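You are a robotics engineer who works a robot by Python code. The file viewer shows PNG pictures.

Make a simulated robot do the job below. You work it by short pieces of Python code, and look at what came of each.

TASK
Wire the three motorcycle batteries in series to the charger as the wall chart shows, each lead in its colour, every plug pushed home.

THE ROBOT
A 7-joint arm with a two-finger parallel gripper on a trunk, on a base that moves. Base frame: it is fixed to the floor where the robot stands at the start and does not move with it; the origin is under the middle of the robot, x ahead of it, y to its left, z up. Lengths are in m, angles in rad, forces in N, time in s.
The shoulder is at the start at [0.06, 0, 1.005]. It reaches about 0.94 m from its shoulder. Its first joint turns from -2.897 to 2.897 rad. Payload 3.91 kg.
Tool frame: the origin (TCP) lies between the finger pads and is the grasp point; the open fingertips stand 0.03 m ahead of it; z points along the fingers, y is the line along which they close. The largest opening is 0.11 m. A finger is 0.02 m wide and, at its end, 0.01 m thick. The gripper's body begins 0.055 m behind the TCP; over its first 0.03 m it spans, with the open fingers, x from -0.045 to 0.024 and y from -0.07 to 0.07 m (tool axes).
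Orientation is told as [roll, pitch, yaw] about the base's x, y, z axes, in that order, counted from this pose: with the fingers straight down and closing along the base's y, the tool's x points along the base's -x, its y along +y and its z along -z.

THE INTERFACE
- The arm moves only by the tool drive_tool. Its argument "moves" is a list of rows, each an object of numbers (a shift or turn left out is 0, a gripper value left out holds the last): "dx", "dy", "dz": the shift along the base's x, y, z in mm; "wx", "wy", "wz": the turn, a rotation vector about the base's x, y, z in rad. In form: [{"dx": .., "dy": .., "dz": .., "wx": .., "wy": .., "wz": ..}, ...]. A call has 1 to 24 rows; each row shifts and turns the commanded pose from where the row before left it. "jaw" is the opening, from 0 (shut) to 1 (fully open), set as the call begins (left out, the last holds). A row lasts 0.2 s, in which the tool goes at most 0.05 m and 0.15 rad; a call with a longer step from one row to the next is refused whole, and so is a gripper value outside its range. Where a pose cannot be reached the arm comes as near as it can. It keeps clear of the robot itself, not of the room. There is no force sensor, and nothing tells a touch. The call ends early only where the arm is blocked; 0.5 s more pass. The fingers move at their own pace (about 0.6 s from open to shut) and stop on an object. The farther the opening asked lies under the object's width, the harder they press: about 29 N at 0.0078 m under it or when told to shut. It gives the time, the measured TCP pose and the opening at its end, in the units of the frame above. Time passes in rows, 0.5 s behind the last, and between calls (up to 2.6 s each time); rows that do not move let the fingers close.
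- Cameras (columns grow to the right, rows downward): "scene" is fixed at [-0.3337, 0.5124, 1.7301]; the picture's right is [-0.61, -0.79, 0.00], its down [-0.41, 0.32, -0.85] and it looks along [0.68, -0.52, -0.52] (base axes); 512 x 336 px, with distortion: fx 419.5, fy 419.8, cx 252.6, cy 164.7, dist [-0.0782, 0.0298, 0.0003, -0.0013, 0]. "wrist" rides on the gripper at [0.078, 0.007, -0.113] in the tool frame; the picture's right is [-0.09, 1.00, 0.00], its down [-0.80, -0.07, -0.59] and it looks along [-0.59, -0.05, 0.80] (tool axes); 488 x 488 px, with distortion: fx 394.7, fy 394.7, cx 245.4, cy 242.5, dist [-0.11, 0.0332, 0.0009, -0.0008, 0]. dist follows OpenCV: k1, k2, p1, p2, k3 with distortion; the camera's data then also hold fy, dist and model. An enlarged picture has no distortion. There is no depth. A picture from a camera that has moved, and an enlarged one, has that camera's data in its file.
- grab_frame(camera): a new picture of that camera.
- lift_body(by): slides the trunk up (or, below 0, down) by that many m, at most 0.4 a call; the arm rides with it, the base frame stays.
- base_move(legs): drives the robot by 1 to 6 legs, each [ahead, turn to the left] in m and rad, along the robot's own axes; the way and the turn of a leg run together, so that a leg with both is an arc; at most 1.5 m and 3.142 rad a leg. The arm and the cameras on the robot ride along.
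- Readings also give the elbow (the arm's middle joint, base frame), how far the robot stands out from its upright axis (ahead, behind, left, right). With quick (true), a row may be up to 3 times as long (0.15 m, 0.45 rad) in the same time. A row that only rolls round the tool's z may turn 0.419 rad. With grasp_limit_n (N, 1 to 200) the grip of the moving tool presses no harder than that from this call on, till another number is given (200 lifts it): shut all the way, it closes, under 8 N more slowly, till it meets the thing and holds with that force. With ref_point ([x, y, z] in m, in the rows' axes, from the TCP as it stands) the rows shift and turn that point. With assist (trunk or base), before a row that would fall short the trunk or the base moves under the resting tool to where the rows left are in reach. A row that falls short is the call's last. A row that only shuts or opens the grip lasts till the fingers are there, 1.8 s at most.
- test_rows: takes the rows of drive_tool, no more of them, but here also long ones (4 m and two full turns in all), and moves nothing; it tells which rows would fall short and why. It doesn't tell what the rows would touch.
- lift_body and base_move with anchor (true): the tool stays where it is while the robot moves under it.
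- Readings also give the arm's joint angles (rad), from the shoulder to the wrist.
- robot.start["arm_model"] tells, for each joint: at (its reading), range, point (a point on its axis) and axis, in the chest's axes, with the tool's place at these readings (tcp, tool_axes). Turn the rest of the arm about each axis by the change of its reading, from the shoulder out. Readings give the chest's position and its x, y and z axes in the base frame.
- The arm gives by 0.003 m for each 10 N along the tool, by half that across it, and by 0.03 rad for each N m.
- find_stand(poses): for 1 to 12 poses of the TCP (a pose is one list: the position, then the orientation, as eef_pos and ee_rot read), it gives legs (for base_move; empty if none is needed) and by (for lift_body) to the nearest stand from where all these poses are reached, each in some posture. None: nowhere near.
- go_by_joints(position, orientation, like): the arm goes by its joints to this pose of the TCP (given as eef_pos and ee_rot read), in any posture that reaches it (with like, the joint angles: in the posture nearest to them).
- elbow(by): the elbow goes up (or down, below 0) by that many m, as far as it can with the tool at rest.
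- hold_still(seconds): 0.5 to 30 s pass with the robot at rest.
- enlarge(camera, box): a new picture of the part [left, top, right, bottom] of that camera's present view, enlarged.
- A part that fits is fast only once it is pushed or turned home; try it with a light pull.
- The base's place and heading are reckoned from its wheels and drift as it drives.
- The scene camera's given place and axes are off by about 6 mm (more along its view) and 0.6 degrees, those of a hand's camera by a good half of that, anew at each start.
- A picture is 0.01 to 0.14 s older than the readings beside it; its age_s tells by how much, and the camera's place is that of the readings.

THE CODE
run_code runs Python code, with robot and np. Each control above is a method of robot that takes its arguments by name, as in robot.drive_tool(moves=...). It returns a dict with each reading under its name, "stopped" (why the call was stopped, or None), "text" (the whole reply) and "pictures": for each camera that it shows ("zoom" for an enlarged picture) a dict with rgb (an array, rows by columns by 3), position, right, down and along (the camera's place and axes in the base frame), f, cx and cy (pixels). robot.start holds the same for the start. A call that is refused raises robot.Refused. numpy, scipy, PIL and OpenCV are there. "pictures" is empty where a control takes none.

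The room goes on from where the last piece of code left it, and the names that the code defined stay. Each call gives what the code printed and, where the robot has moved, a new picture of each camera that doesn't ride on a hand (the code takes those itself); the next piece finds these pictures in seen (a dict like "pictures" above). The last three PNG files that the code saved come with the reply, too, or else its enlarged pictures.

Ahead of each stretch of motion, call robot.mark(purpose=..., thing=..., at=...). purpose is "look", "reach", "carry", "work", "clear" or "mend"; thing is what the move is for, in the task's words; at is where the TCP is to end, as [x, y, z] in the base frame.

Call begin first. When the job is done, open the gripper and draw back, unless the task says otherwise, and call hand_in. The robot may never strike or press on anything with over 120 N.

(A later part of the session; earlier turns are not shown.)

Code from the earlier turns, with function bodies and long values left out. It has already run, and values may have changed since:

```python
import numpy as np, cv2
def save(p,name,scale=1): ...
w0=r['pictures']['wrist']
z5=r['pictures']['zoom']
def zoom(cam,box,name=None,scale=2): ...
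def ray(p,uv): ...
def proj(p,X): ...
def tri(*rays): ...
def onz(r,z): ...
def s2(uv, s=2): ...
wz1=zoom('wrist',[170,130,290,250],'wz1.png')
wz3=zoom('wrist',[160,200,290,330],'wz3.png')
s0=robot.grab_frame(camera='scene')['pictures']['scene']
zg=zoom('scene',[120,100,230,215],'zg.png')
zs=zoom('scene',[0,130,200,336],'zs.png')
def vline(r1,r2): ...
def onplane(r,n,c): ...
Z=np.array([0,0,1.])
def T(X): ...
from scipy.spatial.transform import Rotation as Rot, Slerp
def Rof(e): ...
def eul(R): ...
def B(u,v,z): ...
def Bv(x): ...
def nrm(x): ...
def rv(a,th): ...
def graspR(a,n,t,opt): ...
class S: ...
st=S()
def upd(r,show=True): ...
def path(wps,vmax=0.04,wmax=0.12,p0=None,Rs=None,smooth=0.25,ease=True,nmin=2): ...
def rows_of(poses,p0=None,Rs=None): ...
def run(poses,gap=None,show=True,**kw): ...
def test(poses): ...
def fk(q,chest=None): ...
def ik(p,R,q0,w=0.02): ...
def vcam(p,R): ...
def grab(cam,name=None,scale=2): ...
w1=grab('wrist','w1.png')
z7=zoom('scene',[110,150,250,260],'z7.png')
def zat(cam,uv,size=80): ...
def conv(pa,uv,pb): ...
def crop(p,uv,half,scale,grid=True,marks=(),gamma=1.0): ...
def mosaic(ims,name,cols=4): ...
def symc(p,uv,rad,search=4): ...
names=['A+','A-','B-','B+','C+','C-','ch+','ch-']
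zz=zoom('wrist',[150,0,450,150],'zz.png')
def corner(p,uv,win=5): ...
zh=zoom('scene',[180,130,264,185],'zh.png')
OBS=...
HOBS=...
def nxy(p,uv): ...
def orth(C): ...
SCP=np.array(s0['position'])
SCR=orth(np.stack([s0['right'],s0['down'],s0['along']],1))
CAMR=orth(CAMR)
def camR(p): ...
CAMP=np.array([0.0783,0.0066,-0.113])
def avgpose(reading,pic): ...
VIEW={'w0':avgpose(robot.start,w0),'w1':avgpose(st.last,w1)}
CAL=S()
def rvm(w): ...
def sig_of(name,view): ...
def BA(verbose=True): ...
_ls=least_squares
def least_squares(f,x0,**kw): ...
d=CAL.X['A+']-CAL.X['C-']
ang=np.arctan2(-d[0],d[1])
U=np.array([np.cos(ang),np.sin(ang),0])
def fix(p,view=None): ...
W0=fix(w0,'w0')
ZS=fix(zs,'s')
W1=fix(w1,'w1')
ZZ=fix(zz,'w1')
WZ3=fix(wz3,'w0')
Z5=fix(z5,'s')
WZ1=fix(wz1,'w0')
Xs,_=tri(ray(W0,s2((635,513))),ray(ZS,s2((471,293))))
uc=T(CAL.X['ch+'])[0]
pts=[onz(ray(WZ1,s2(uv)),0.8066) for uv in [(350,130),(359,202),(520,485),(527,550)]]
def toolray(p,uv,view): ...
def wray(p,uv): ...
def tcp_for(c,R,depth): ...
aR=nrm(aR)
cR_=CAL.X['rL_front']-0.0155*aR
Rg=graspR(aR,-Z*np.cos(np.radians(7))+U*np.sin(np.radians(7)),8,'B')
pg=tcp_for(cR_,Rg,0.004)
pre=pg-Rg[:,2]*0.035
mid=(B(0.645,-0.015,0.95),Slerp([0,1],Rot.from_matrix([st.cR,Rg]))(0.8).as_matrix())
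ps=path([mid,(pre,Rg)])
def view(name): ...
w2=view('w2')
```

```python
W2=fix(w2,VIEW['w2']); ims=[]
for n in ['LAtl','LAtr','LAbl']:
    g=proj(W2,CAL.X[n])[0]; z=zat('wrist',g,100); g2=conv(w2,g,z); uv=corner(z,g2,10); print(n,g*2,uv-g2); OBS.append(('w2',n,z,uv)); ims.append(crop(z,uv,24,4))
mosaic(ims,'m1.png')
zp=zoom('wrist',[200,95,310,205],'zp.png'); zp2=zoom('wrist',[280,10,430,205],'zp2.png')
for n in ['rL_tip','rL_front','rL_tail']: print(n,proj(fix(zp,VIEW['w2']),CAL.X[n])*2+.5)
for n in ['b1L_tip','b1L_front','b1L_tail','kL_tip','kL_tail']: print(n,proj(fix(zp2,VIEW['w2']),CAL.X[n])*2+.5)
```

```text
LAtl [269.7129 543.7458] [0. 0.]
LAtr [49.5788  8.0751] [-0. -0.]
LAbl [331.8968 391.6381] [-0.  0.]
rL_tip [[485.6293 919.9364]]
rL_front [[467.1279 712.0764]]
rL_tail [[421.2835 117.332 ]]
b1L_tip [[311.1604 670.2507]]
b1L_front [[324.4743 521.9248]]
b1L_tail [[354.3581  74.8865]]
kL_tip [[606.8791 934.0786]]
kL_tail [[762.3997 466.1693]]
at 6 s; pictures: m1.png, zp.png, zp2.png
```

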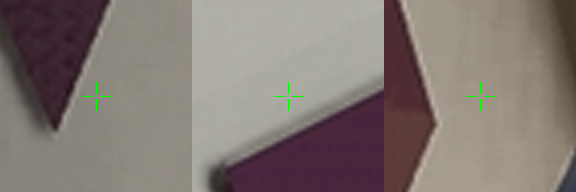

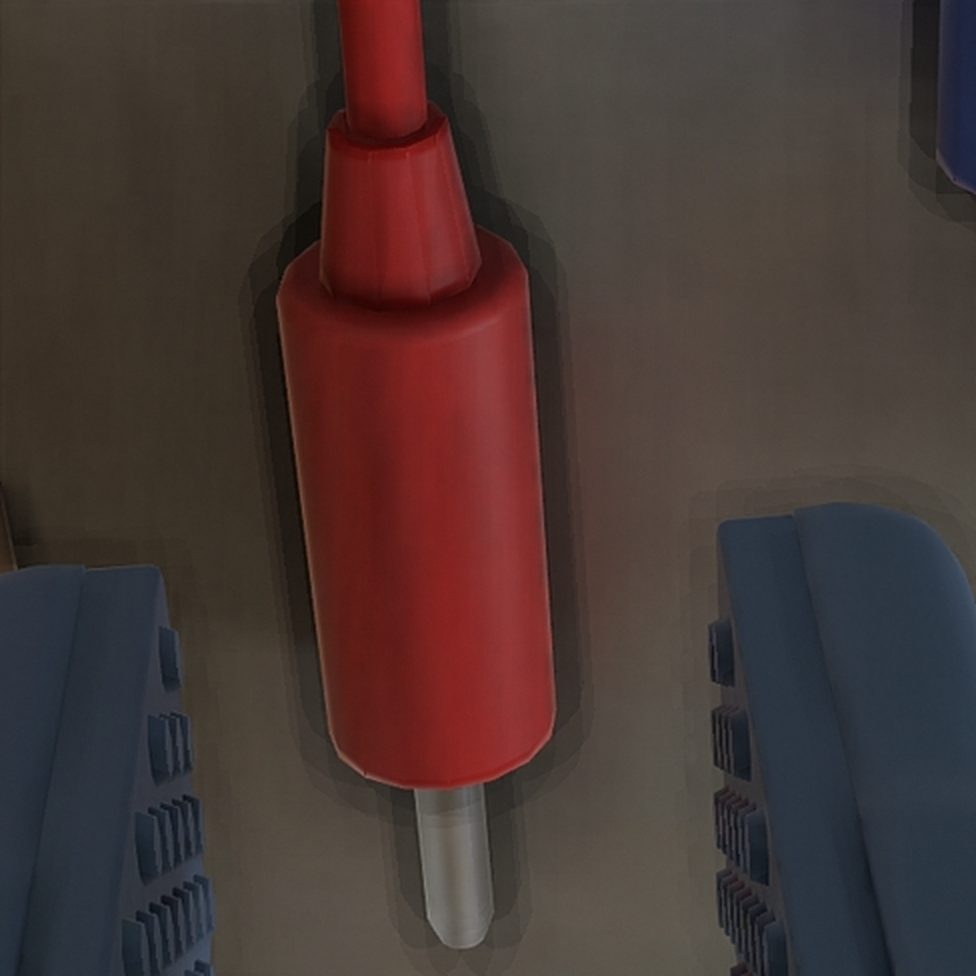

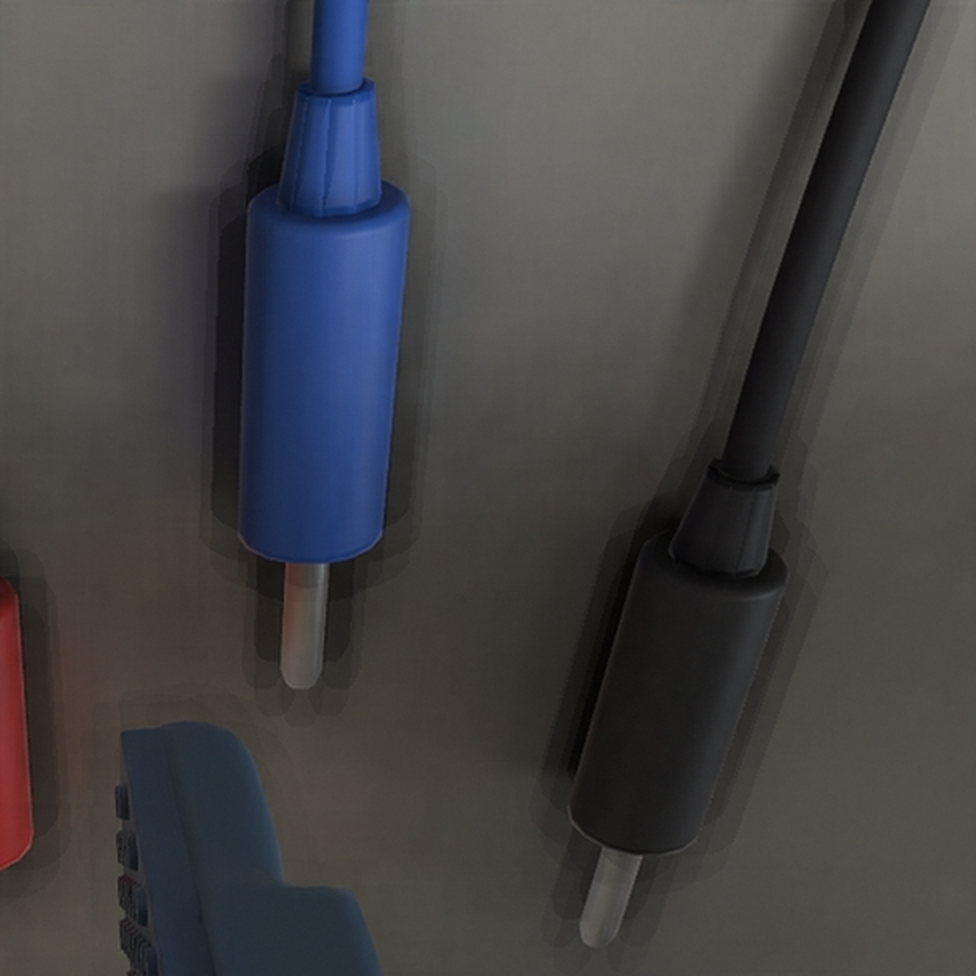

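```python
ims=[]
for k,dv in zip((-3,-2,-1),[(-10,8.5),(-16.5,19),(-11,7)]):
    v,n,z,uv=OBS[k]; uv2=corner(z,uv+dv,5); OBS[k]=(v,n,z,uv2); ims.append(crop(z,uv2,24,4))
mosaic(ims,'m1.png')
OBS+=[('w2','rL_tip',zp,np.array(s2((463,940)))),('w2','rL_tail',zp,np.array(s2((386,124)))),('w2','b1L_tip',zp2,np.array(s2((300,684)))),('w2','b1L_tail',zp2,np.array(s2((336,88)))),('w2','kL_tip',zp2,np.array(s2((596,941)))),('w2','kL_tail',zp2,np.array(s2((744,472))))]
sol=BA(2)
```

```text
rms 0.3505236134889256 max 1.7209742695423302
scene [-0.0012  0.      0.0006 -0.0122 -0.0062  0.0074] 
wrist [-0.0043 -0.0027  0.0013 -0.0005 -0.0086 -0.0032] sd [0.0004 0.0002 0.0008 0.0009 0.0015 0.0014] 
hand [ 0.0096  0.0557  0.0297  0.023   0.0252  0.0458 -0.0637  0.0246  0.0065
 -0.0879]
w0 [ 0.      0.0001  0.0001  0.0002 -0.0005 -0.0001]
w1 [ 0.0001  0.0001 -0.     -0.0004 -0.0003  0.0009]
w2 [-0.0001 -0.0003 -0.0001 -0.0001  0.0003 -0.0008]
A+ [0.7465 0.0467 0.8932] [0.6  0.56 0.9 ]
A- [ 0.7467 -0.0332  0.8931] [0.61 0.52 0.9 ]
B- [ 0.7467 -0.088   0.8931] [0.65 0.51 0.9 ]
B+ [ 0.7467 -0.1679  0.8931] [0.75 0.56 0.9 ]
C+ [ 0.7467 -0.2228  0.8931] [0.83 0.63 0.9 ]
C- [ 0.7468 -0.3027  0.8931] [0.93 0.74 0.9 ]
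ch+ [ 0.837  -0.0264  0.9379] [1.18 0.7  1.05]
ch- [ 0.8371 -0.2059  0.9379] [1.23 0.69 1.04]
LAbr [ 0.7213 -0.0381  0.8325] [0.56 0.49 0.92]
LAbl [0.7212 0.0516 0.8325] [0.5  0.51 0.91]
LAtl [0.7212 0.0517 0.8772] [0.5  0.5  0.84]
LBbl [ 0.7213 -0.0831  0.8325] [0.6  0.5  0.93]
LAtr [ 0.7217 -0.038   0.877 ] [0.54 0.48 0.87]
LBtl [ 0.7216 -0.0831  0.8771] [0.6  0.49 0.87]
LBtr [ 0.7217 -0.1729  0.8771] [0.7  0.55 0.88]
LBbr [ 0.7213 -0.1728  0.8326] [0.7  0.56 0.93]
LCbl [ 0.7213 -0.2178  0.8325] [0.76 0.61 0.93]
LCtl [ 0.722  -0.218   0.8771] [0.76 0.6  0.88]
LCtr [ 0.7217 -0.3078  0.8771] [0.9  0.76 0.88]
LCbr [ 0.7215 -0.3075  0.8325] [0.89 0.75 0.94]
b2L_tip [0.5431 0.0617 0.8065] [0.66 0.58 1.05]
b2L_front [0.5413 0.0467 0.8066] [0.67 0.59 1.05]
b2L_tail [0.5374 0.0107 0.8066] [0.67 0.6  1.05]
kL_tip [0.6201 0.0722 0.8066] [0.52 0.52 0.95]
kL_front [0.6187 0.0568 0.8065] [0.76 0.61 1.05]
kL_tail [0.6157 0.0212 0.8064] [0.52 0.47 0.95]
b1L_tip [0.6523 0.0407 0.8068] [0.52 0.51 0.97]
b1L_front [0.6521 0.0253 0.8065] [0.82 0.64 1.05]
b1L_tail [ 0.652  -0.0105  0.8066] [0.52 0.46 0.98]
b2R_tail [ 0.5112 -0.2335  0.8066] [0.88 0.9  1.05]
rL_tail [0.6855 0.0232 0.8063] [0.5  0.5  0.99]
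rL_front [0.6853 0.059  0.8066] [0.88 0.68 1.06]
rL_tip [0.6854 0.0745 0.8068] [0.5  0.57 0.98]
big []
hand res [-0.1  0.2 -0.4  0.1 -0.4 -0.1  0.2  0.3  0.1  0.3  0.1  0.2 -0.2 -0.5
  0.   0.  -0.1 -0.2 -0.3  0.4  0.4 -0.1 -0.  -0.6  0.2  0.3 -0.1 -0.1
  0.2 -0.   0.4  0.2 -0.  -0.2 -0.2  0.2 -0.6  1.1]
at 6 s; pictures: m1.png
```

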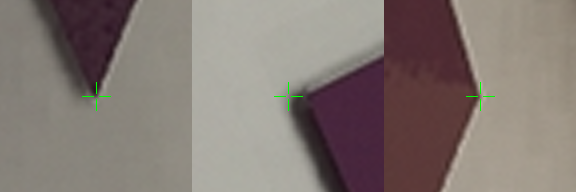

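```python
k=[i for i,o in enumerate(OBS) if o[0]=='w2' and o[1]=='LAtr'][0]; v,n,z,uv=OBS[k]; OBS[k]=(v,n,z,uv+np.array([4.3,0.0])); BA(0)
aR=nrm(CAL.X['rL_tip']-CAL.X['rL_tail']); aR[2]=0; aR=nrm(aR)
cR_=(CAL.X['rL_tip']+CAL.X['rL_tail'])/2-0.005*aR; cR_[2]=0.807
Rg=graspR(aR,-Z*np.cos(np.radians(7))+U*np.sin(np.radians(7)),8,'B')
pg=tcp_for(cR_,Rg,0.004); print(T(cR_),T(pg))
robot.mark(purpose='reach',thing='red lead, left plug',at=[float(x) for x in pg])
r=run(path([(pg,Rg)],vmax=0.014))
wa=grab('wrist','wa.png')
```

```text
[0.6855 0.0439 0.807 ] [0.6824 0.0403 0.8326]
t 7.2 stopped None tcp(T) [0.6812 0.04   0.8342] err mm(T) [-1.17 -0.28  1.64] rot err [-0.0006 -0.0006  0.0019] gap 0.0236 
 q [-0.286  0.838 -0.133  1.44   0.34   0.77  -1.782] elbow(T) [0.3643 0.0211 1.2293] chest [-0.0005, 0.0003, 1.0047] base [0.0016, -0.0002, 0.002]
at 7 s; pictures: scene, wa.png
```

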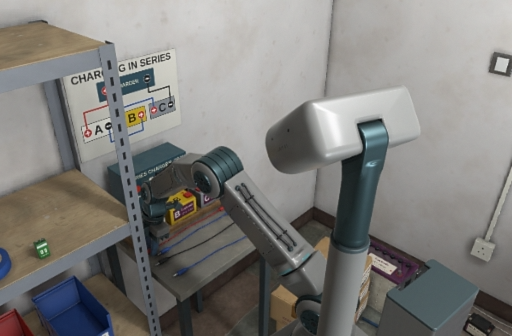

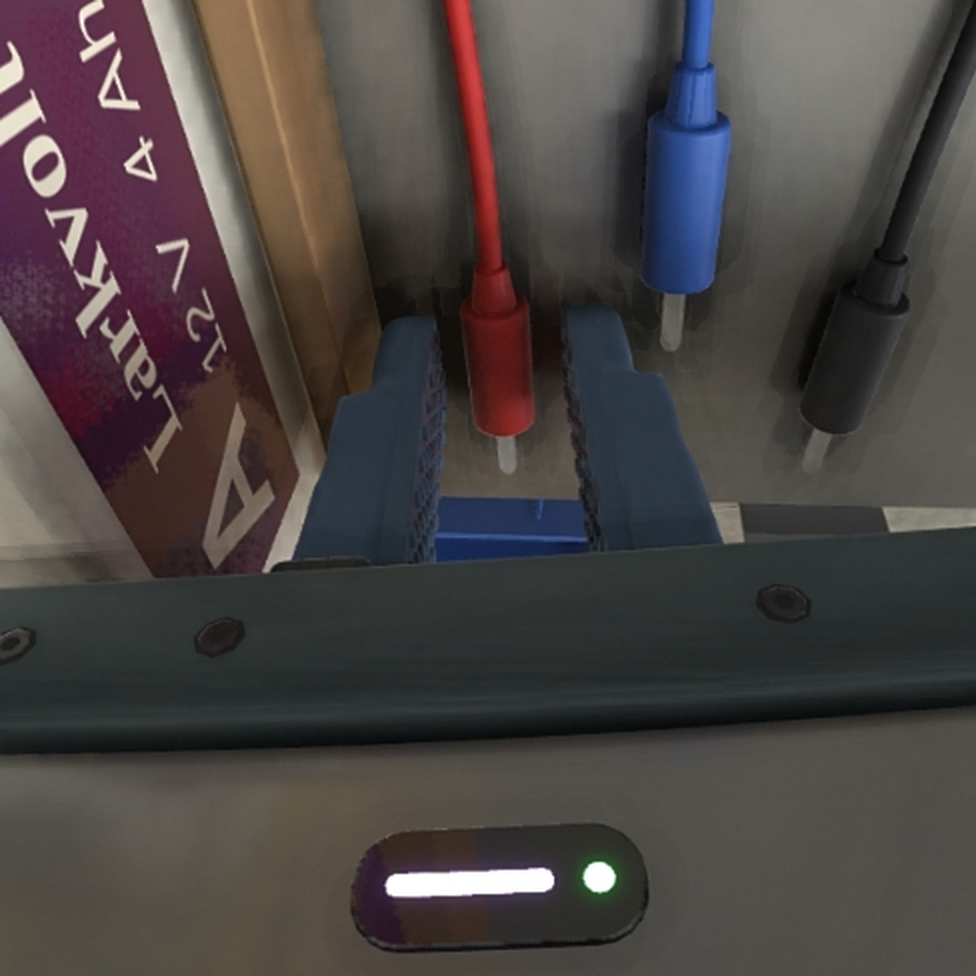

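```python
from scipy.ndimage import map_coordinates
DIM=dict(r=0.007,L=0.028,pin=0.015,rp=0.002,rel=0.008,rr=0.0031)
def plug_pts(F,a,C,dim=DIM,parts='all'):
    """silhouette points of a plug whose front face centre is F, pin along a, seen from C. returns pts, tangent dirs, kind"""
    a=nrm(a); w=C-F; wa_=w@a; e1=w-wa_*a; D=np.linalg.norm(e1); e1/=D; e2=np.cross(a,e1); P_=[];Tn=[];K=[]
    def circ(s,r,th): return F+s*a+r*(np.cos(th)*e1+np.sin(th)*e2), -np.sin(th)*e1+np.cos(th)*e2
    r=dim['r']; t0=np.arccos(r/D)
    for sg in (1,-1):
        for s in np.linspace(-dim['L']+0.002,-0.002,14): P_.append(circ(s,r,sg*t0)[0]);Tn.append(a);K.append('side')
    rb=r-0.0002
    for th in np.linspace(-1.15,1.15,15):   # front rim, near half
        p,t=circ(-0.0001,rb,th);P_.append(p);Tn.append(t);K.append('front')
    back=wa_<-dim['L']
    for th in ([np.pi+x for x in (-1.35,-1.2,-1.05,-.9,.9,1.05,1.2,1.35)] if back else [-1.3,-1.15,-1,-.85,.85,1,1.15,1.3]):
        p,t=circ(-dim['L']+0.0001,rb,th);P_.append(p);Tn.append(t);K.append('back')
    tp=np.arccos(dim['rp']/D)
    for sg in (1,-1):
        for s in np.linspace(dim.get('hid',0.007),dim['pin']-0.0025,6): P_.append(circ(s,dim['rp'],sg*tp)[0]);Tn.append(a);K.append('pin')
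    for th in (-.5,0,.5):
        p,t=circ(dim['pin'],0.0011,th+(0 if wa_<dim['pin'] else np.pi));P_.append(p);Tn.append(t);K.append('tip')
    return np.array(P_),np.array(Tn),np.array(K)
def edge_search(p,uv,nv,rng_):
    im=cv2.GaussianBlur(np.asarray(p['rgb']).astype(np.float32),(0,0),0.7); s=np.arange(-rng_-1,rng_+1.01,0.25); out=[];st_=[]
    for q,n in zip(uv,nv):
        t=np.array([-n[1],n[0]]); v=0
        for k in (-1.5,0,1.5):
            xy=q+k*t+s[:,None]*n; v=v+np.stack([map_coordinates(im[:,:,c],[xy[:,1],xy[:,0]],order=1,mode='nearest') for c in range(3)],1)/3
        g=np.linalg.norm(v[6:]-v[:-6],axis=1); ss=s[3:-3]; k=np.argmax(g*(1-0.3*(ss/(rng_+1))**2)); out.append(q+ss[k]*n); st_.append(g[k])
    return np.array(out),np.array(st_)
def fit_plug(pics,F,a,prior=None,free=(),rngs=(10,5,3,2),use=('side','front','back','pin','tip'),name='fit.png',dim=None,verbose=True,gamma=0.7):
    dim=dict(dim or DIM); F=np.array(F,float); a=nrm(a); b1=nrm(np.cross(a,[0.3,0.5,0.8])); b2=np.cross(a,b1); a0=a.copy(); F0=F.copy(); d0=dict(dim)
    def un(x):
        d=dict(d0); d.update({k:d0[k]+x[5+i] for i,k in enumerate(free)}); return F0+x[:3],nrm(a0+x[3]*b1*30+x[4]*b2*30),d
    x=np.zeros(5+len(free))
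    for rg in rngs:
        F,a,dim=un(x); data=[]
        for p in pics:
            P_,Tn,K=plug_pts(F,a,p['position'],dim); uv=proj(p,P_); t=proj(p,P_+Tn*1e-4)-uv; t/=np.linalg.norm(t,axis=1)[:,None]; nv=np.stack([-t[:,1],t[:,0]],1)
            e,g=edge_search(p,uv,nv,rg*p.get('rs',1)); ok=np.isin(K,p.get('use',use))&(g>4)&(uv>2).all(1)&(uv[:,0]<p['rgb'].shape[1]-3)&(uv[:,1]<p['rgb'].shape[0]-3); data.append((p,e,nv,ok,K))
        def f(x):
            F,a,dim=un(x); r=[]
            for p,e,nv,ok,K in data:
                q=((proj(p,plug_pts(F,a,p['position'],dim)[0])-e)*nv).sum(1)[ok]/0.7; r+=list(np.sign(q)*np.sqrt(2*np.log1p(q*q/2)))
            if prior: r+=list(prior(F,a))
            return np.r_[r,x*10]
        sol=_ls(f,x,x_scale=1e-3,diff_step=None); x=sol.x
    F,a,dim=un(x); ims=[]
    for p,e,nv,ok,K in data:
        uv=proj(p,plug_pts(F,a,p['position'],dim)[0]); res=((uv-e)*nv).sum(1); c=(uv.max(0)+uv.min(0))/2; half=(uv.max(0)-uv.min(0)).max()/2*1.35; scl=330/half
        ims.append(crop(p,c,half,scl,False,uv[np.isin(K,p.get('use',use))],gamma))
        if verbose: print({str(k):(int((ok&(K==k)).sum()),round(float(np.median(np.abs(res[ok&(K==k)]))),2)) for k in np.unique(K[ok])})
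    if name: mosaic(ims,name,2)
    cov=np.linalg.inv(sol.jac.T@sol.jac)
    if verbose: print('sd mm',np.round(np.sqrt(np.diag(cov))[:3]*1000,2),'ang',np.round(np.sqrt(np.diag(cov))[3:5]*30,3),{k:round(dim[k],5) for k in free})
    return F,a,dim
VIEW['wa']=avgpose(st.last,wa); print('pose err',T(VIEW['wa'][0]-st.cp))
zq=zoom('wrist',[190,120,310,240])
F,a,dim=fit_plug([fix(zp,'w2')],CAL.X['rL_front'],aR,prior=lambda F,a:[(F[2]-0.8068)/1e-4,a[2]/0.002],free=('r','L','pin','rp'),name='f1.png'); print(T(F),T(a))
F2,a2,dim2=fit_plug([fix(zp2,'w2')],CAL.X['b1L_front'],CAL.X['b1L_tip']-CAL.X['b1L_tail'],prior=lambda F,a:[(F[2]-0.8068)/1e-4,a[2]/0.002],free=('r','L','pin','rp'),name='f2.png'); print(T(F2),T(a2))
F3,a3,_=fit_plug([fix(zq,VIEW['wa'])],F,a,dim=dim,name='f3.png'); print(T(F3),T(a3)); tp,tR=VIEW['wa']; print('in tool',tR.T@(F3-tp),tR.T@a3)
```

```text
pose err [-0.0013 -0.0006  0.0012]
{'back': (8, 0.13), 'front': (15, 0.26), 'pin': (12, 0.0), 'side': (28, 0.01), 'tip': (3, 0.09)}
sd mm [0.02 0.08 0.1 ] ang [0.001 0.002] {'r': np.float64(0.00649), 'L': np.float64(0.02775), 'pin': np.float64(0.01547), 'rp': np.float64(0.002)}
[0.6855 0.0589 0.8068] [-0.0001  1.      0.0002]
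{'back': (8, 0.27), 'front': (15, 0.24), 'pin': (12, 0.04), 'side': (28, 0.01), 'tip': (3, 0.0)}
sd mm [0.03 0.07 0.1 ] ang [0.002 0.002] {'r': np.float64(0.00642), 'L': np.float64(0.02782), 'pin': np.float64(0.01536), 'rp': np.float64(0.00195)}
[0.6523 0.0253 0.8068] [0.0028 1.     0.0001]
{'back': (8, 0.13), 'front': (15, 0.26), 'pin': (12, 0.0), 'side': (28, 0.01), 'tip': (3, 0.02)}
sd mm [0.01 0.13 0.15] ang [0.002 0.003] {}
[0.6852 0.0586 0.8065] [-0.0008  1.      0.0033]
in tool [-0.0149 -0.0008  0.0299] [-0.9908 -0.0051  0.1355]
at 7 s; pictures: f1.png, f2.png, f3.png
```

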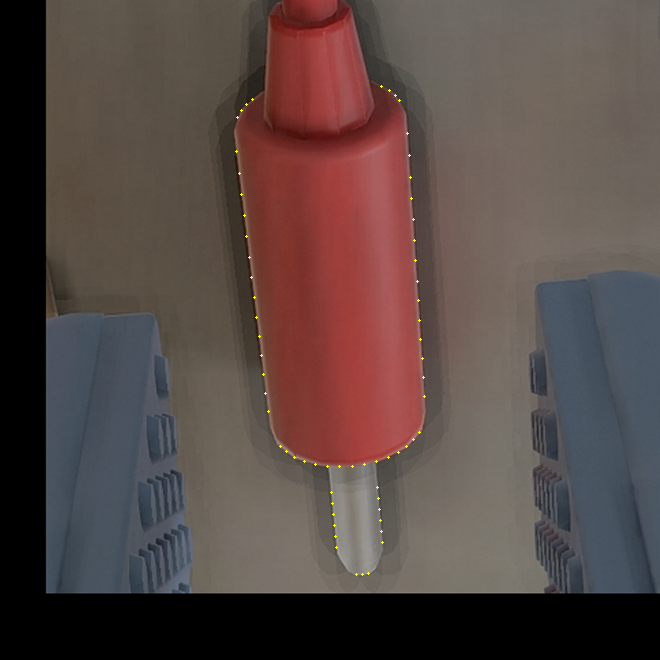

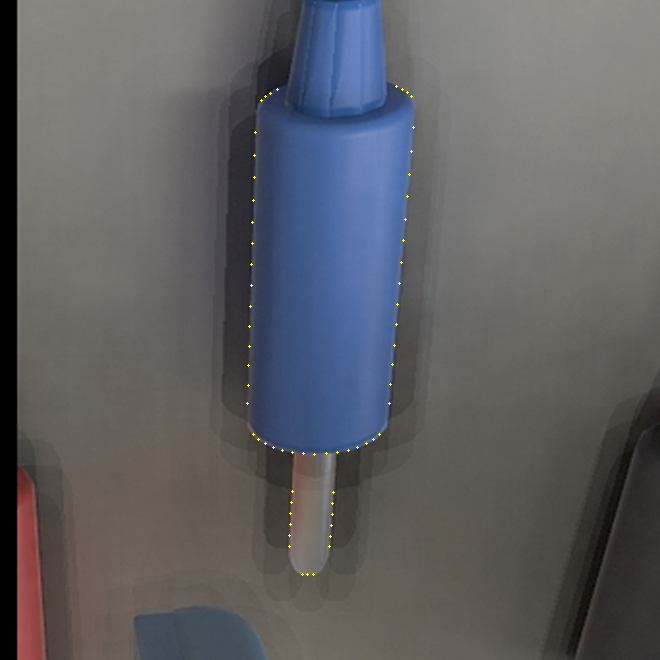

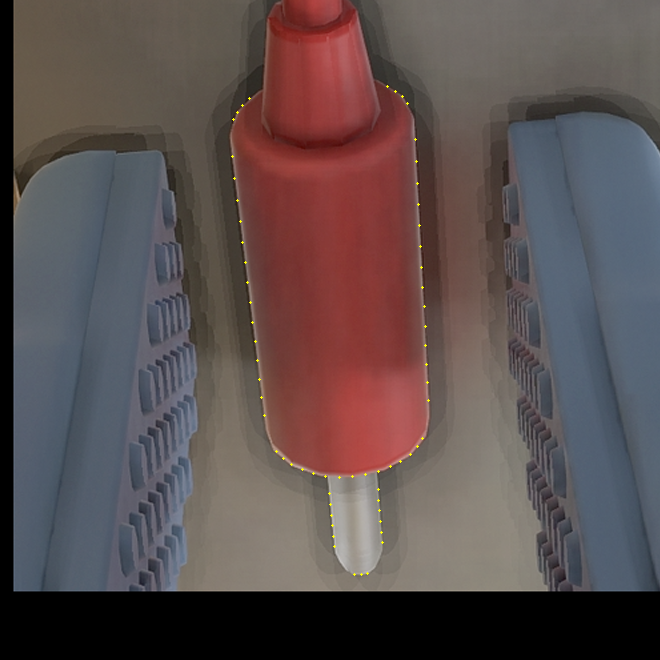

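```python
DIM.update(r=0.00647,L=0.0278,pin=0.0154,rp=0.002)
def hold(n=1): return [(st.cp.copy(),st.cR.copy())]*n
r=run(hold(1),gap=0)
def toolcam(p):
    q=dict(p); q.update(position=CAL.cp,right=CAL.cR[:,0],down=CAL.cR[:,1],along=CAL.cR[:,2]); return q
wb=grab('wrist'); pb=avgpose(st.last,wb); print('pose err',T(pb[0]-st.cp))
zq=zoom('wrist',[195,130,305,240])
Ft,at_,_=fit_plug([toolcam(zq)],[-0.015,0,0.029],[-0.99,0,0.135],name='f3.png',prior=lambda F,a:[F[1]/0.0005,a[1]/0.01]); print(Ft,at_,np.degrees(np.arcsin(at_[2])))
```

```text
t 7.8 stopped None tcp(T) [0.682  0.0393 0.8325] err mm(T) [-0.37 -0.92 -0.06] rot err [-0.0016  0.0023  0.0013] gap 0.0117 
 q [-0.284  0.841 -0.134  1.436  0.34   0.773 -1.78 ] elbow(T) [0.3659 0.025  1.2308] chest [-0.0008, 0.0002, 1.0046] base [0.0016, -0.0002, 0.002]
pose err [-0.0013 -0.0011 -0.    ]
{'back': (8, 0.41), 'front': (15, 0.43), 'pin': (12, 0.24), 'side': (26, 0.9)}
sd mm [0.19 0.01 0.23] ang [0.006 0.009] {}
[-0.0152  0.0001  0.0282] [-0.9937  0.0047  0.1122] 6.444682892362618
at 8 s; pictures: scene, f3.png
```

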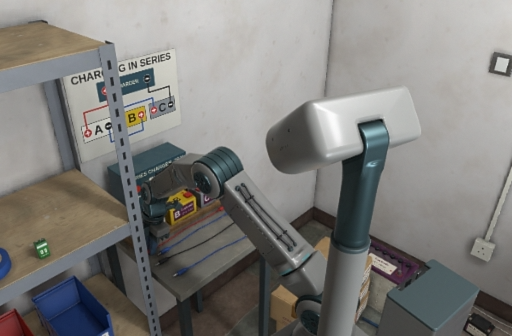

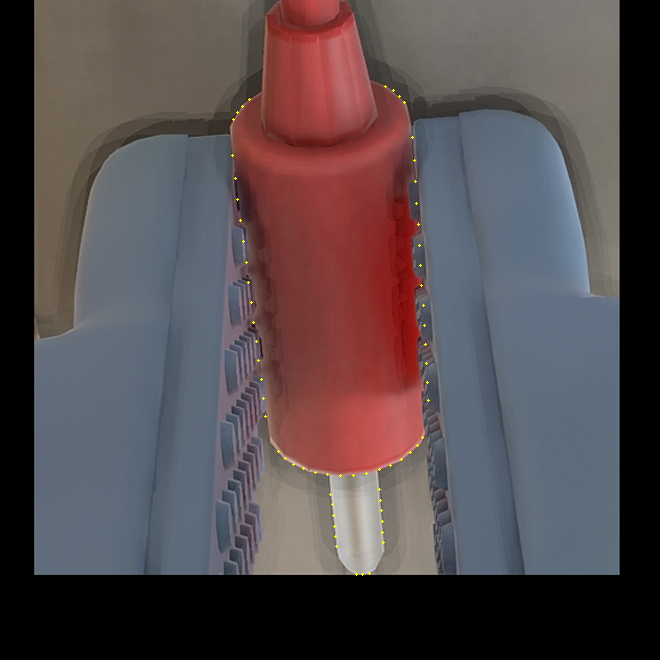

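```python
at_=nrm([-np.cos(np.radians(7.3)),0,np.sin(np.radians(7.3))]); Ft=np.array([-0.0151,0,0.0284])
Rc=graspR(U,-Z,7.3,'B')
pc=CAL.X['ch+']-Rc@Ft; pc2=CAL.X['ch-']-Rc@Ft
print(T(pc),robot.find_stand(poses=[list(pc)+list(eul(Rc)),list(pc2)+list(eul(Rc))])['text'])
for dx in (0,0.08,0.12,0.15):
    print(dx,[ (np.round(q,2),round(e,3)) for q,e in [ik(p-np.array([dx,0,0]),Rc,np.array([-0.2,0.8,-0.1,1.2,0.2,1.0,-0.2])) for p in (pc,pc2)]])
W0=fix(w0,'w0'); S0=fix(s0,'s')
print('box floor',onz(ray(W0,s2((188,150))),0),onz(ray(W0,s2((110,5))),0),'leg',onz(ray(W0,s2((248,125))),0),onz(ray(W0,s2((472,60))),0),'post',onz(ray(W0,s2((527,112))),0))
zf=zoom('scene',[220,220,400,336],'zf.png')
```

```text
[ 0.8185 -0.0264  0.9641] legs: [[0.225, 0.0], [0.0, 0.262]]
by: 0.0
0 [(array([-0.16,  1.25, -0.15,  0.21,  0.15,  1.51, -0.04]), np.float64(0.127)), (array([ 0.08,  1.26, -0.13,  0.21,  0.16,  1.44, -0.27]), np.float64(0.301))]
0.08 [(array([-0.24,  0.85, -0.17,  1.01,  0.14,  1.16, -0.08]), np.float64(0.0)), (array([ 0.05,  0.94, -0.15,  0.82,  0.17,  1.26, -0.34]), np.float64(0.0))]
0.12 [(array([-0.27,  0.72, -0.17,  1.25,  0.13,  1.05, -0.08]), np.float64(0.0)), (array([ 0.03,  0.8 , -0.16,  1.11,  0.17,  1.13, -0.37]), np.float64(0.0))]
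0.15 [(array([-0.29,  0.64, -0.17,  1.4 ,  0.12,  0.99, -0.07]), np.float64(0.0)), (array([ 0.02,  0.71, -0.17,  1.27,  0.17,  1.05, -0.38]), np.float64(0.0))]
box floor [ 0.5676 -0.3398  0.    ] [ 0.3409 -0.3987  0.    ] leg [ 0.5398 -0.2294  0.    ] [0.4781 0.1431 0.    ] post [0.563  0.2234 0.    ]
at 8 s; pictures: scene, zf.png
```

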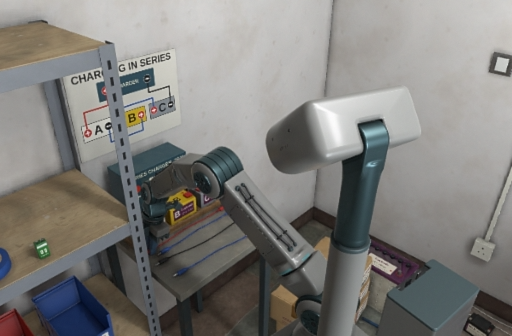

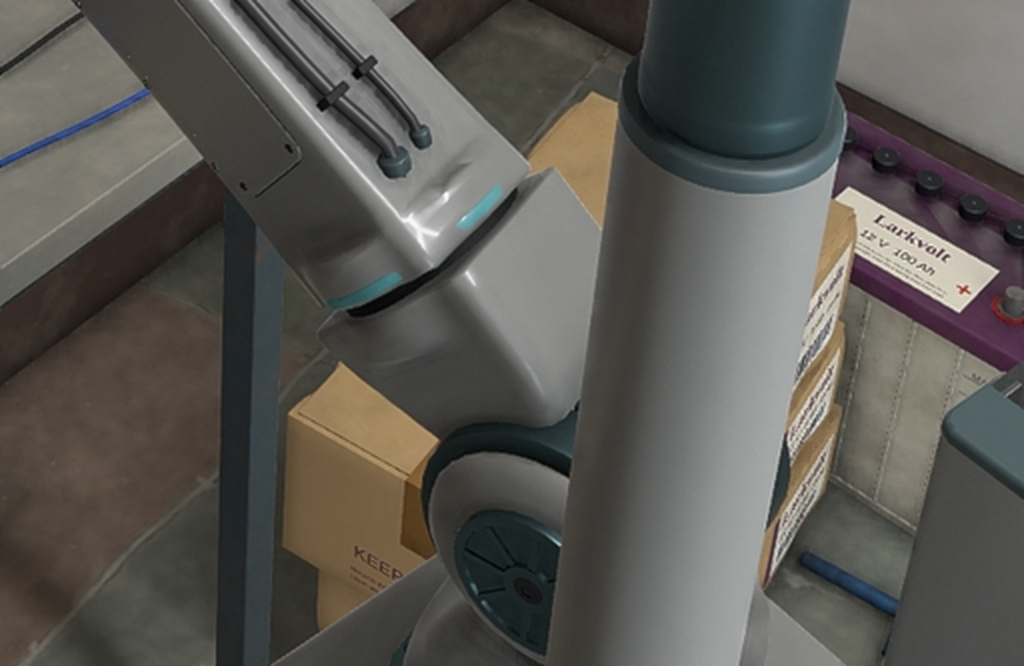

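```python
robot.mark(purpose='carry',thing='red lead, plug for the charger + socket',at=[float(x) for x in pc])
p1=st.cp-st.cR[:,2]*0.055
p2=pc-0.032*U-np.array([0.10,0,0])+0.002*Z
ps=path([(p1,st.cR),(p2,Rc)],vmax=0.025,wmax=0.13); print(len(ps),T(p2)); test(ps)
r=run(ps)
wa=grab('wrist','wa.png'); z8=zoom('scene',[110,150,280,290],'z8.png')
```

```text
16 [ 0.6878 -0.0099  0.9661]
every row is in reach
t 11.5 stopped None tcp(T) [ 0.6877 -0.0113  0.9663] err mm(T) [-0.1  -1.39  0.2 ] rot err [ 0.004  -0.0016 -0.0039] gap 0.0117 
 q [-0.525  0.754 -0.621  1.318  0.485  1.084 -0.302] elbow(T) [0.3302 0.0673 1.2599] chest [-0.0004, 0.0002, 1.0052] base [0.0016, -0.0002, 0.002]
at 11 s; pictures: scene, wa.png, z8.png
```

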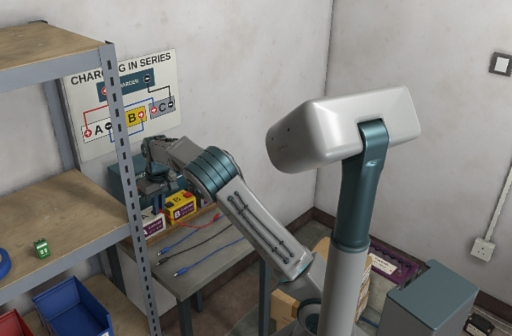

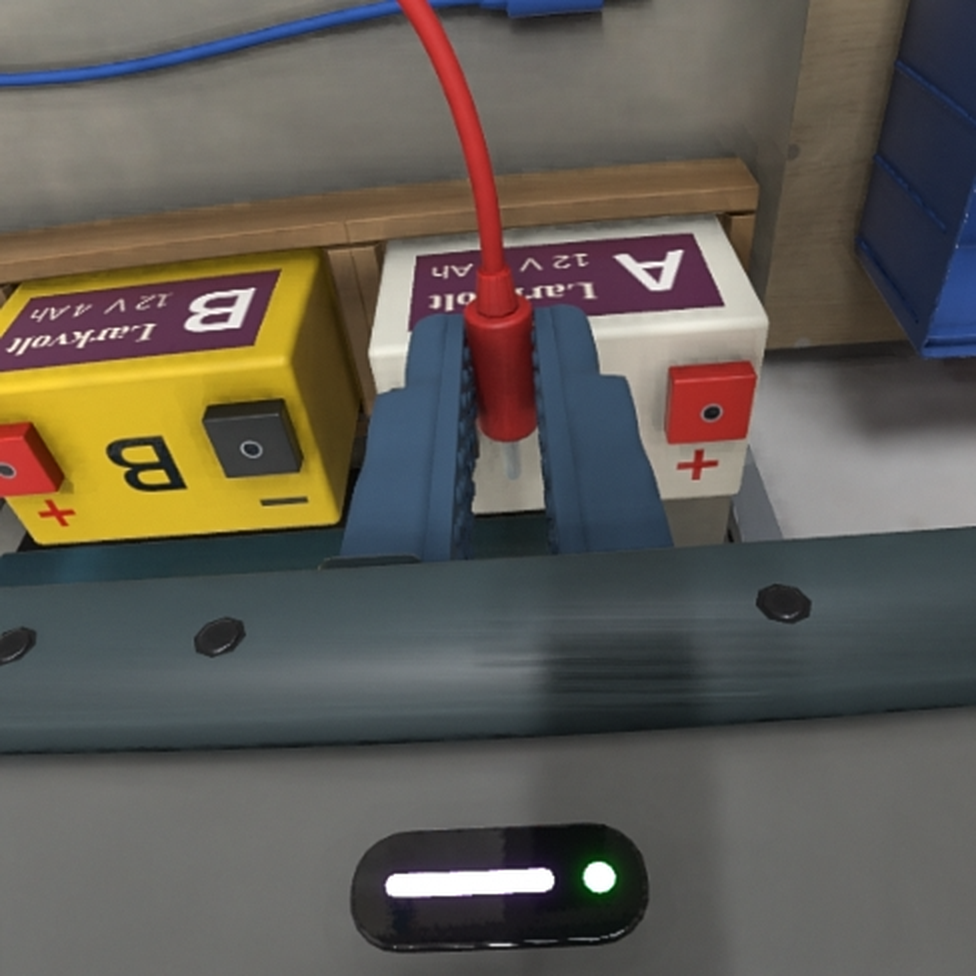

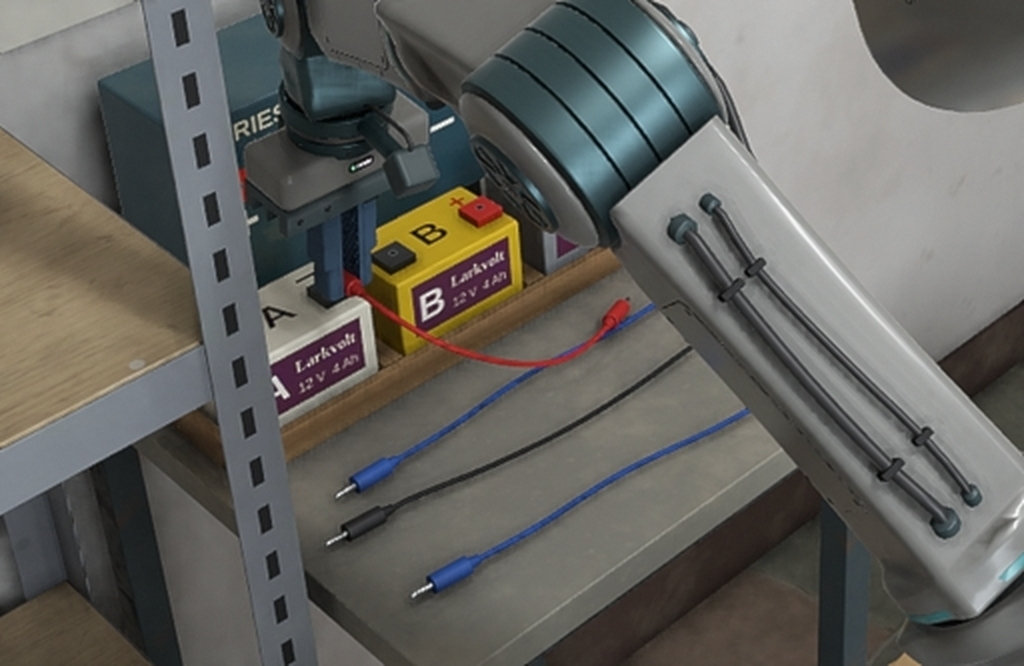

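```python
def addview(vn,feats,pose=None,show='m1.png',search=14):
    p=grab('wrist'); VIEW[vn]=avgpose(st.last,p); Wv=fix(p,pose or VIEW[vn]); ims=[]
    for n in feats:
        g=proj(Wv,CAL.X[n])[0]
        if not(3<g[0]<485 and 3<g[1]<280): print(n,'out',g); continue
        z=zat('wrist',g); g2=conv(p,g,z); dist=np.linalg.norm(CAL.X[n]-Wv['position'])
        if n in names: uv,sc=symc(z,g2,0.0032*z['f']/dist,search)
        else: uv=corner(z,corner(z,g2,search),6); sc=0
        print(n,np.round(uv-g2,1),round(sc,2)); OBS.append((vn,n,z,uv)); ims.append(crop(z,uv,64,2))
    if ims: mosaic(ims,show)
    return p
addview('w3',['A+','B-','LAtl','LAbl','LAbr','LBtl','LBbl','LBbr'],search=18)
```

```text
A+ [-3.1 -0.3] 1.0
B- [-1.7  0.5] 0.99
LAtl [-3.6  0.8] 0
LAbl [-2.8 -0.5] 0
LAbr [-2.9 -0.1] 0
LBtl [-1.7  2.5] 0
LBbl [-1.9  0.1] 0
LBbr [-1.4  0.8] 0
at 11 s; pictures: m1.png
```

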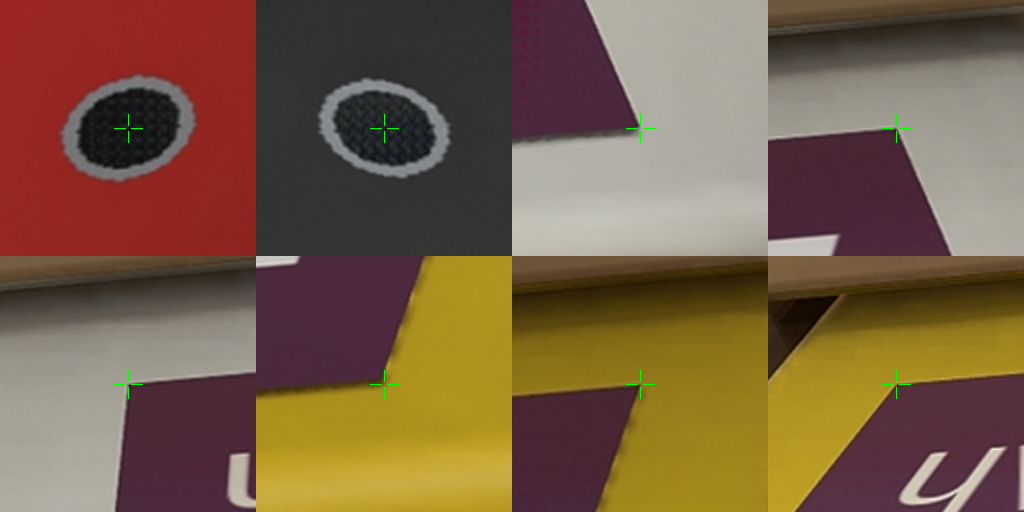

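```python
sol=BA(1)
print(T(st.cp+st.cR@Ft),T(CAL.X['ch+']))
pbefore=st.p.copy()
robot.mark(purpose='carry',thing='red lead, plug for the charger + socket',at=[float(x) for x in st.cp+np.array([0.1,0,0])])
r=robot.base_move(legs=[[0.10,0.0]]); upd(r); print(r['text'])
wa=grab('wrist','wa.png'); z8=zoom('scene',[110,150,280,290],'z8.png')
```

```text
rms 0.349457359304487 max 1.8214002723217635
scene [-0.0012  0.0001  0.0006 -0.012  -0.0063  0.0071] 
wrist [-0.0041 -0.0027  0.0012 -0.0007 -0.0091 -0.0031] sd [0.0004 0.0001 0.0007 0.0009 0.0013 0.0013] 
hand [ 0.0096  0.0557  0.0297  0.0231  0.0252  0.0458 -0.0638  0.0248  0.0065
 -0.088 ]
w0 [ 0.      0.0001  0.0001  0.0001 -0.0002 -0.0003]
w1 [ 0.0002  0.     -0.     -0.0005  0.0001  0.0006]
w2 [-0.0001 -0.0003 -0.0001 -0.0006  0.0007  0.    ]
wa [0. 0. 0. 0. 0. 0.]
w3 [-0.0002  0.0002  0.0001  0.0001 -0.0011 -0.0005]
A+ [0.7465 0.0466 0.8932] [0.47 0.43 0.81]
A- [ 0.7466 -0.0333  0.8932] [0.51 0.41 0.81]
B- [ 0.7466 -0.0881  0.8932] [0.52 0.41 0.81]
B+ [ 0.7466 -0.168   0.8932] [0.63 0.47 0.82]
C+ [ 0.7466 -0.2229  0.8932] [0.71 0.54 0.82]
C- [ 0.7467 -0.3027  0.8932] [0.79 0.65 0.82]
ch+ [ 0.8371 -0.0265  0.9379] [1.13 0.6  0.99]
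ch- [ 0.837  -0.206   0.9379] [1.17 0.58 0.98]
big []
hand res [-0.1  0.3 -0.4  0.2 -0.4 -0.1  0.1  0.3  0.1  0.3  0.1  0.2 -0.1 -0.6
  0.   0.  -0.1 -0.2 -0.2  0.4  0.4 -0.1 -0.  -0.6  0.2  0.3 -0.1 -0.1
  0.2 -0.   0.4  0.2 -0.1 -0.2 -0.3  0.2 -0.7  1.1]
[ 0.7064 -0.0099  0.9399] [ 0.8371 -0.0265  0.9379]
t 12.9 stopped None tcp(T) [ 0.7857 -0.0268  0.9654] err mm(T) [ 97.88 -16.93  -0.7 ] rot err [-0.      0.0004  0.0006] gap 0.0117 
 q [-0.527  0.754 -0.621  1.316  0.483  1.086 -0.302] elbow(T) [0.4267 0.0538 1.2614] chest [0.0997, -0.0002, 1.0048] base [0.1013, -0.0001, 0.001]
t: 12.9
eef_pos: [0.7794, 0.1029, 0.9654]
ee_rot: [0.0, -0.127, 0.166]
finger_gap: 0.0117
joint angles: [-0.527, 0.754, -0.621, 1.316, 0.483, 1.086, -0.302]
elbow: [0.412, 0.1233, 1.2614]
trunk travel left (down, up): [-0.45, 0.16]
robot x, y, heading: [0.1013, -0.0001, 0.001]
stands out: [0.719, 0.25, 0.258, 0.258]
chest position: [0.0997, -0.0002, 1.0048]
chest axes: [[1.0, 0.0008, -0.0003], [-0.0008, 1.0, -0.0002], [0.0003, 0.0002, 1.0]]
at 13 s; pictures: scene, wa.png, z8.png
```

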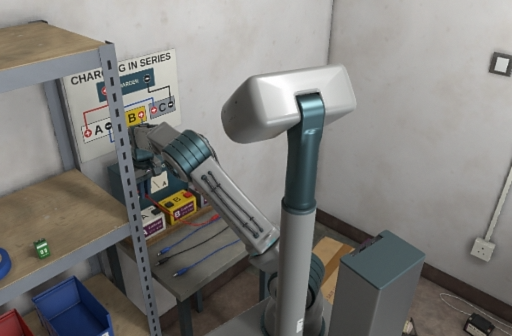

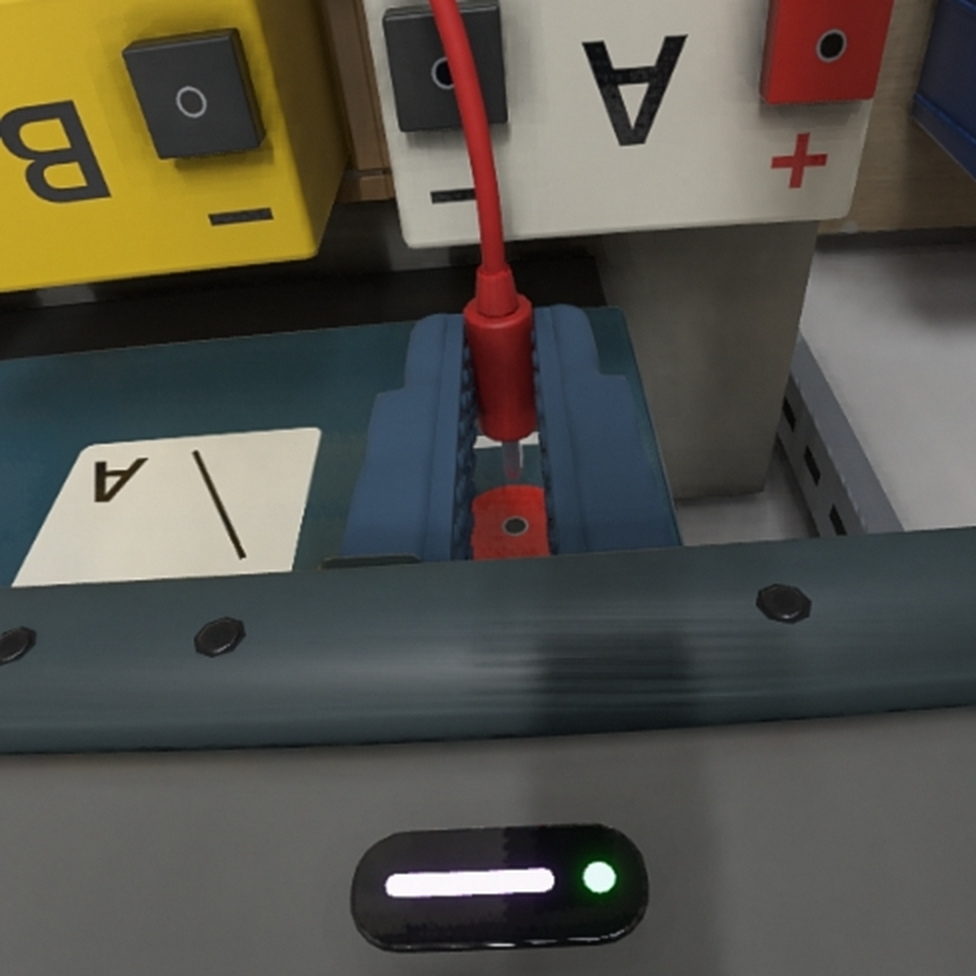

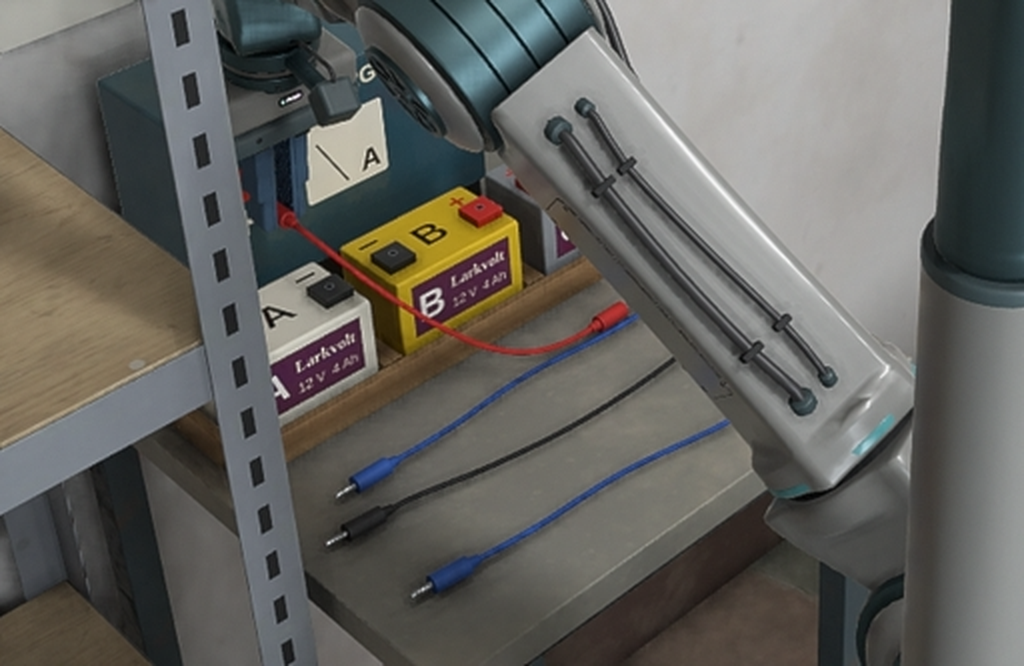

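```python
st.cp=st.cp+np.array([0.1000,-0.0004,0])
OLD={'w0','w1','w2','wa','w3'}
def BA(verbose=True):
    cnt={}
    for o in OBS: cnt.setdefault(o[1],set()).add(o[0])
    pts=[n for n in cnt if len(cnt[n])>1 or n in names or n.startswith('rL')]
    obs=[(o[0],pts.index(o[1]),nxy(o[2],o[3]),o[2]['f']/sig_of(o[1],o[0])) for o in OBS if o[1] in pts]
    hobs=[(o[0],o[1],nxy(o[2],o[3]),o[2]['f']) for o in HOBS]
    vs=[v for v in VIEW if any(o[0]==v for o in obs)]; X0=[CAL.X[n] if n in CAL.X else tri(*[ray(o[2],o[3]) for o in OBS if o[1]==n])[0] for n in pts]
    h0=np.array([0.0095,0.0555,0.0297, 0.024,0.03,0.05,-0.06, 0.024,0.009,-0.088]); hs=np.array([0.001,0.0005,0.0007, 0.002,0.02,0.02,0.02, 0.002,0.02,0.02])
    def hp(n,h):
        if n[0]=='t': return np.array([h[0]*(1 if n[1]=='+' else -1),h[1]*(1 if n[2]=='+' else -1),h[2]])
        if n=='led': return h[7:10]
        return np.array([h[3],(h[4] if n[2]=='a' else h[5])*(1 if n[1]=='+' else -1),h[6]])
    ov=np.array([(vs+['s']).index(o[0]) for o in obs]); oi=np.array([o[1] for o in obs]); om=np.array([o[2] for o in obs]); ow=np.array([o[3] for o in obs])
    grps=[([pts.index(n) for n in g],s) for g,s in ((names[:6],1e-4),(names[6:],1e-4),([n for n in pts if n[0]=='L' and n[2]=='t'],2e-4),([n for n in pts if n[0]=='L' and n[2]=='b'],2e-4),([n for n in pts if '_' in n],5e-4))]
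    def unpack(x):
        G=rvm([0,0,x[-1]]); g=np.array([x[-3],x[-2],0])
        sp=G@(SCP+x[0:3])+g;sR=G@rvm(x[3:6])@SCR; cp=CAMP+x[6:9]; cR=rvm(x[9:12])@CAMR; h=x[12:22]; vv={}
        dv=x[22:22+6*len(vs)].reshape(-1,6); Rs=Rot.from_rotvec(dv[:,3:]).as_matrix()
        for i,v in enumerate(vs):
            p,R=VIEW[v][0]+dv[i,:3],Rs[i]@VIEW[v][1]
            vv[v]=(G@p+g,G@R) if v in OLD else (p,R)
        return sp,sR,cp,cR,h,vv,x[22+6*len(vs):-3].reshape(-1,3)
    def f(x):
        sp,sR,cp,cR,h,vv,X=unpack(x)
        Cp=np.array([vv[v][0]+vv[v][1]@cp for v in vs]+[sp]); CR=np.array([vv[v][1]@cR for v in vs]+[sR])
        c=np.einsum('nij,ni->nj',CR[ov],X[oi]-Cp[ov]); r=list(((c[:,:2]/c[:,2:]-om)*ow[:,None]).ravel())
        for v,n,m,w in hobs:
            if v is None: c=cR.T@(hp(n,h)-cp); s=(4 if n[0]=='t' else 0.7)
            else: c=sR.T@(vv[v][0]+vv[v][1]@hp(n,h)-sp); s=1.5 if n[0]=='t' else 0.7
            r+=list((c[:2]/c[2]-m)*w/s)
        r+=list(x[0:3]/0.006)+list(x[3:6]/0.008)+list(x[6:9]/0.003)+list(x[9:12]/0.005)+list((h-h0)/hs)+list(x[-3:]/np.array([0.003,0.003,0.004]))
        r+=list((x[22:22+6*len(vs)].reshape(-1,6)/np.array([5e-4]*3+[1.5e-3]*3)).ravel())
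        for g,s in grps: r+=list((X[g,2]-X[g,2].mean())/s)
        d=[np.linalg.norm(X[pts.index(a)]-X[pts.index(b)]) for a,b in (('A+','A-'),('B-','B+'),('C+','C-'))]; r+=list((d-np.mean(d))/1e-4)
        return np.array(r)
    x0=np.r_[np.zeros(12),h0,np.zeros(6*len(vs)),np.ravel(X0),np.zeros(3)]
    sol=_ls(f,x0,x_scale=0.001,method='lm',max_nfev=20000)
    CAL.sp,CAL.sR,CAL.cp,CAL.cR,CAL.h,CAL.vv,X=unpack(sol.x); CAL.X=dict(zip(pts,X))
    sd=np.sqrt(np.diag(np.linalg.inv(sol.jac.T@sol.jac)))
    if verbose:
        print('rms',round(np.sqrt(np.mean(sol.fun**2)),2),'max',round(np.abs(sol.fun).max(),1),'wrist',sol.x[6:12],'odo',sol.x[-3:])
        print(vs[-1],sol.x[22+6*(len(vs)-1):][:6])
        for i,n in enumerate(pts):
            if n in names and verbose>1: print(n,T(X[i]),np.round(sd[22+6*len(vs)+3*i:][:3]*1000,2))
        big=[(obs[k][0],pts[obs[k][1]],np.round(sol.fun[2*k:2*k+2],1)) for k in range(len(obs)) if np.abs(sol.fun[2*k:2*k+2]).max()>2.5]; print('big',big)
    return sol
addview('w4',['A+','B-','ch+'],search=30)
sol=BA(2)
zq=zoom('wrist',[185,125,325,275],'zq.png')
```

```text
A+ [-6.1  0.7] 0.99
B- [-5.8  0.1] 1.0
ch+ [-5.3  1.1] 0.96
rms 0.34 max 1.8 wrist [-0.0041 -0.0027  0.0012 -0.0007 -0.0091 -0.003 ] odo [ 0.     -0.0002 -0.0003]
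w4 [-0.  0.  0.  0.  0. -0.]
A+ [0.7465 0.0462 0.8932] [0.61 0.54 0.78]
A- [ 0.7466 -0.0337  0.8932] [0.63 0.53 0.79]
B- [ 0.7465 -0.0886  0.8932] [0.63 0.53 0.78]
B+ [ 0.7465 -0.1684  0.8932] [0.72 0.58 0.79]
C+ [ 0.7465 -0.2233  0.8932] [0.8  0.64 0.79]
C- [ 0.7465 -0.3032  0.8932] [0.89 0.74 0.79]
ch+ [ 0.8372 -0.0269  0.9378] [0.73 0.53 0.84]
ch- [ 0.8371 -0.2065  0.9378] [0.94 0.64 0.85]
big []
at 13 s; pictures: m1.png, zq.png
```

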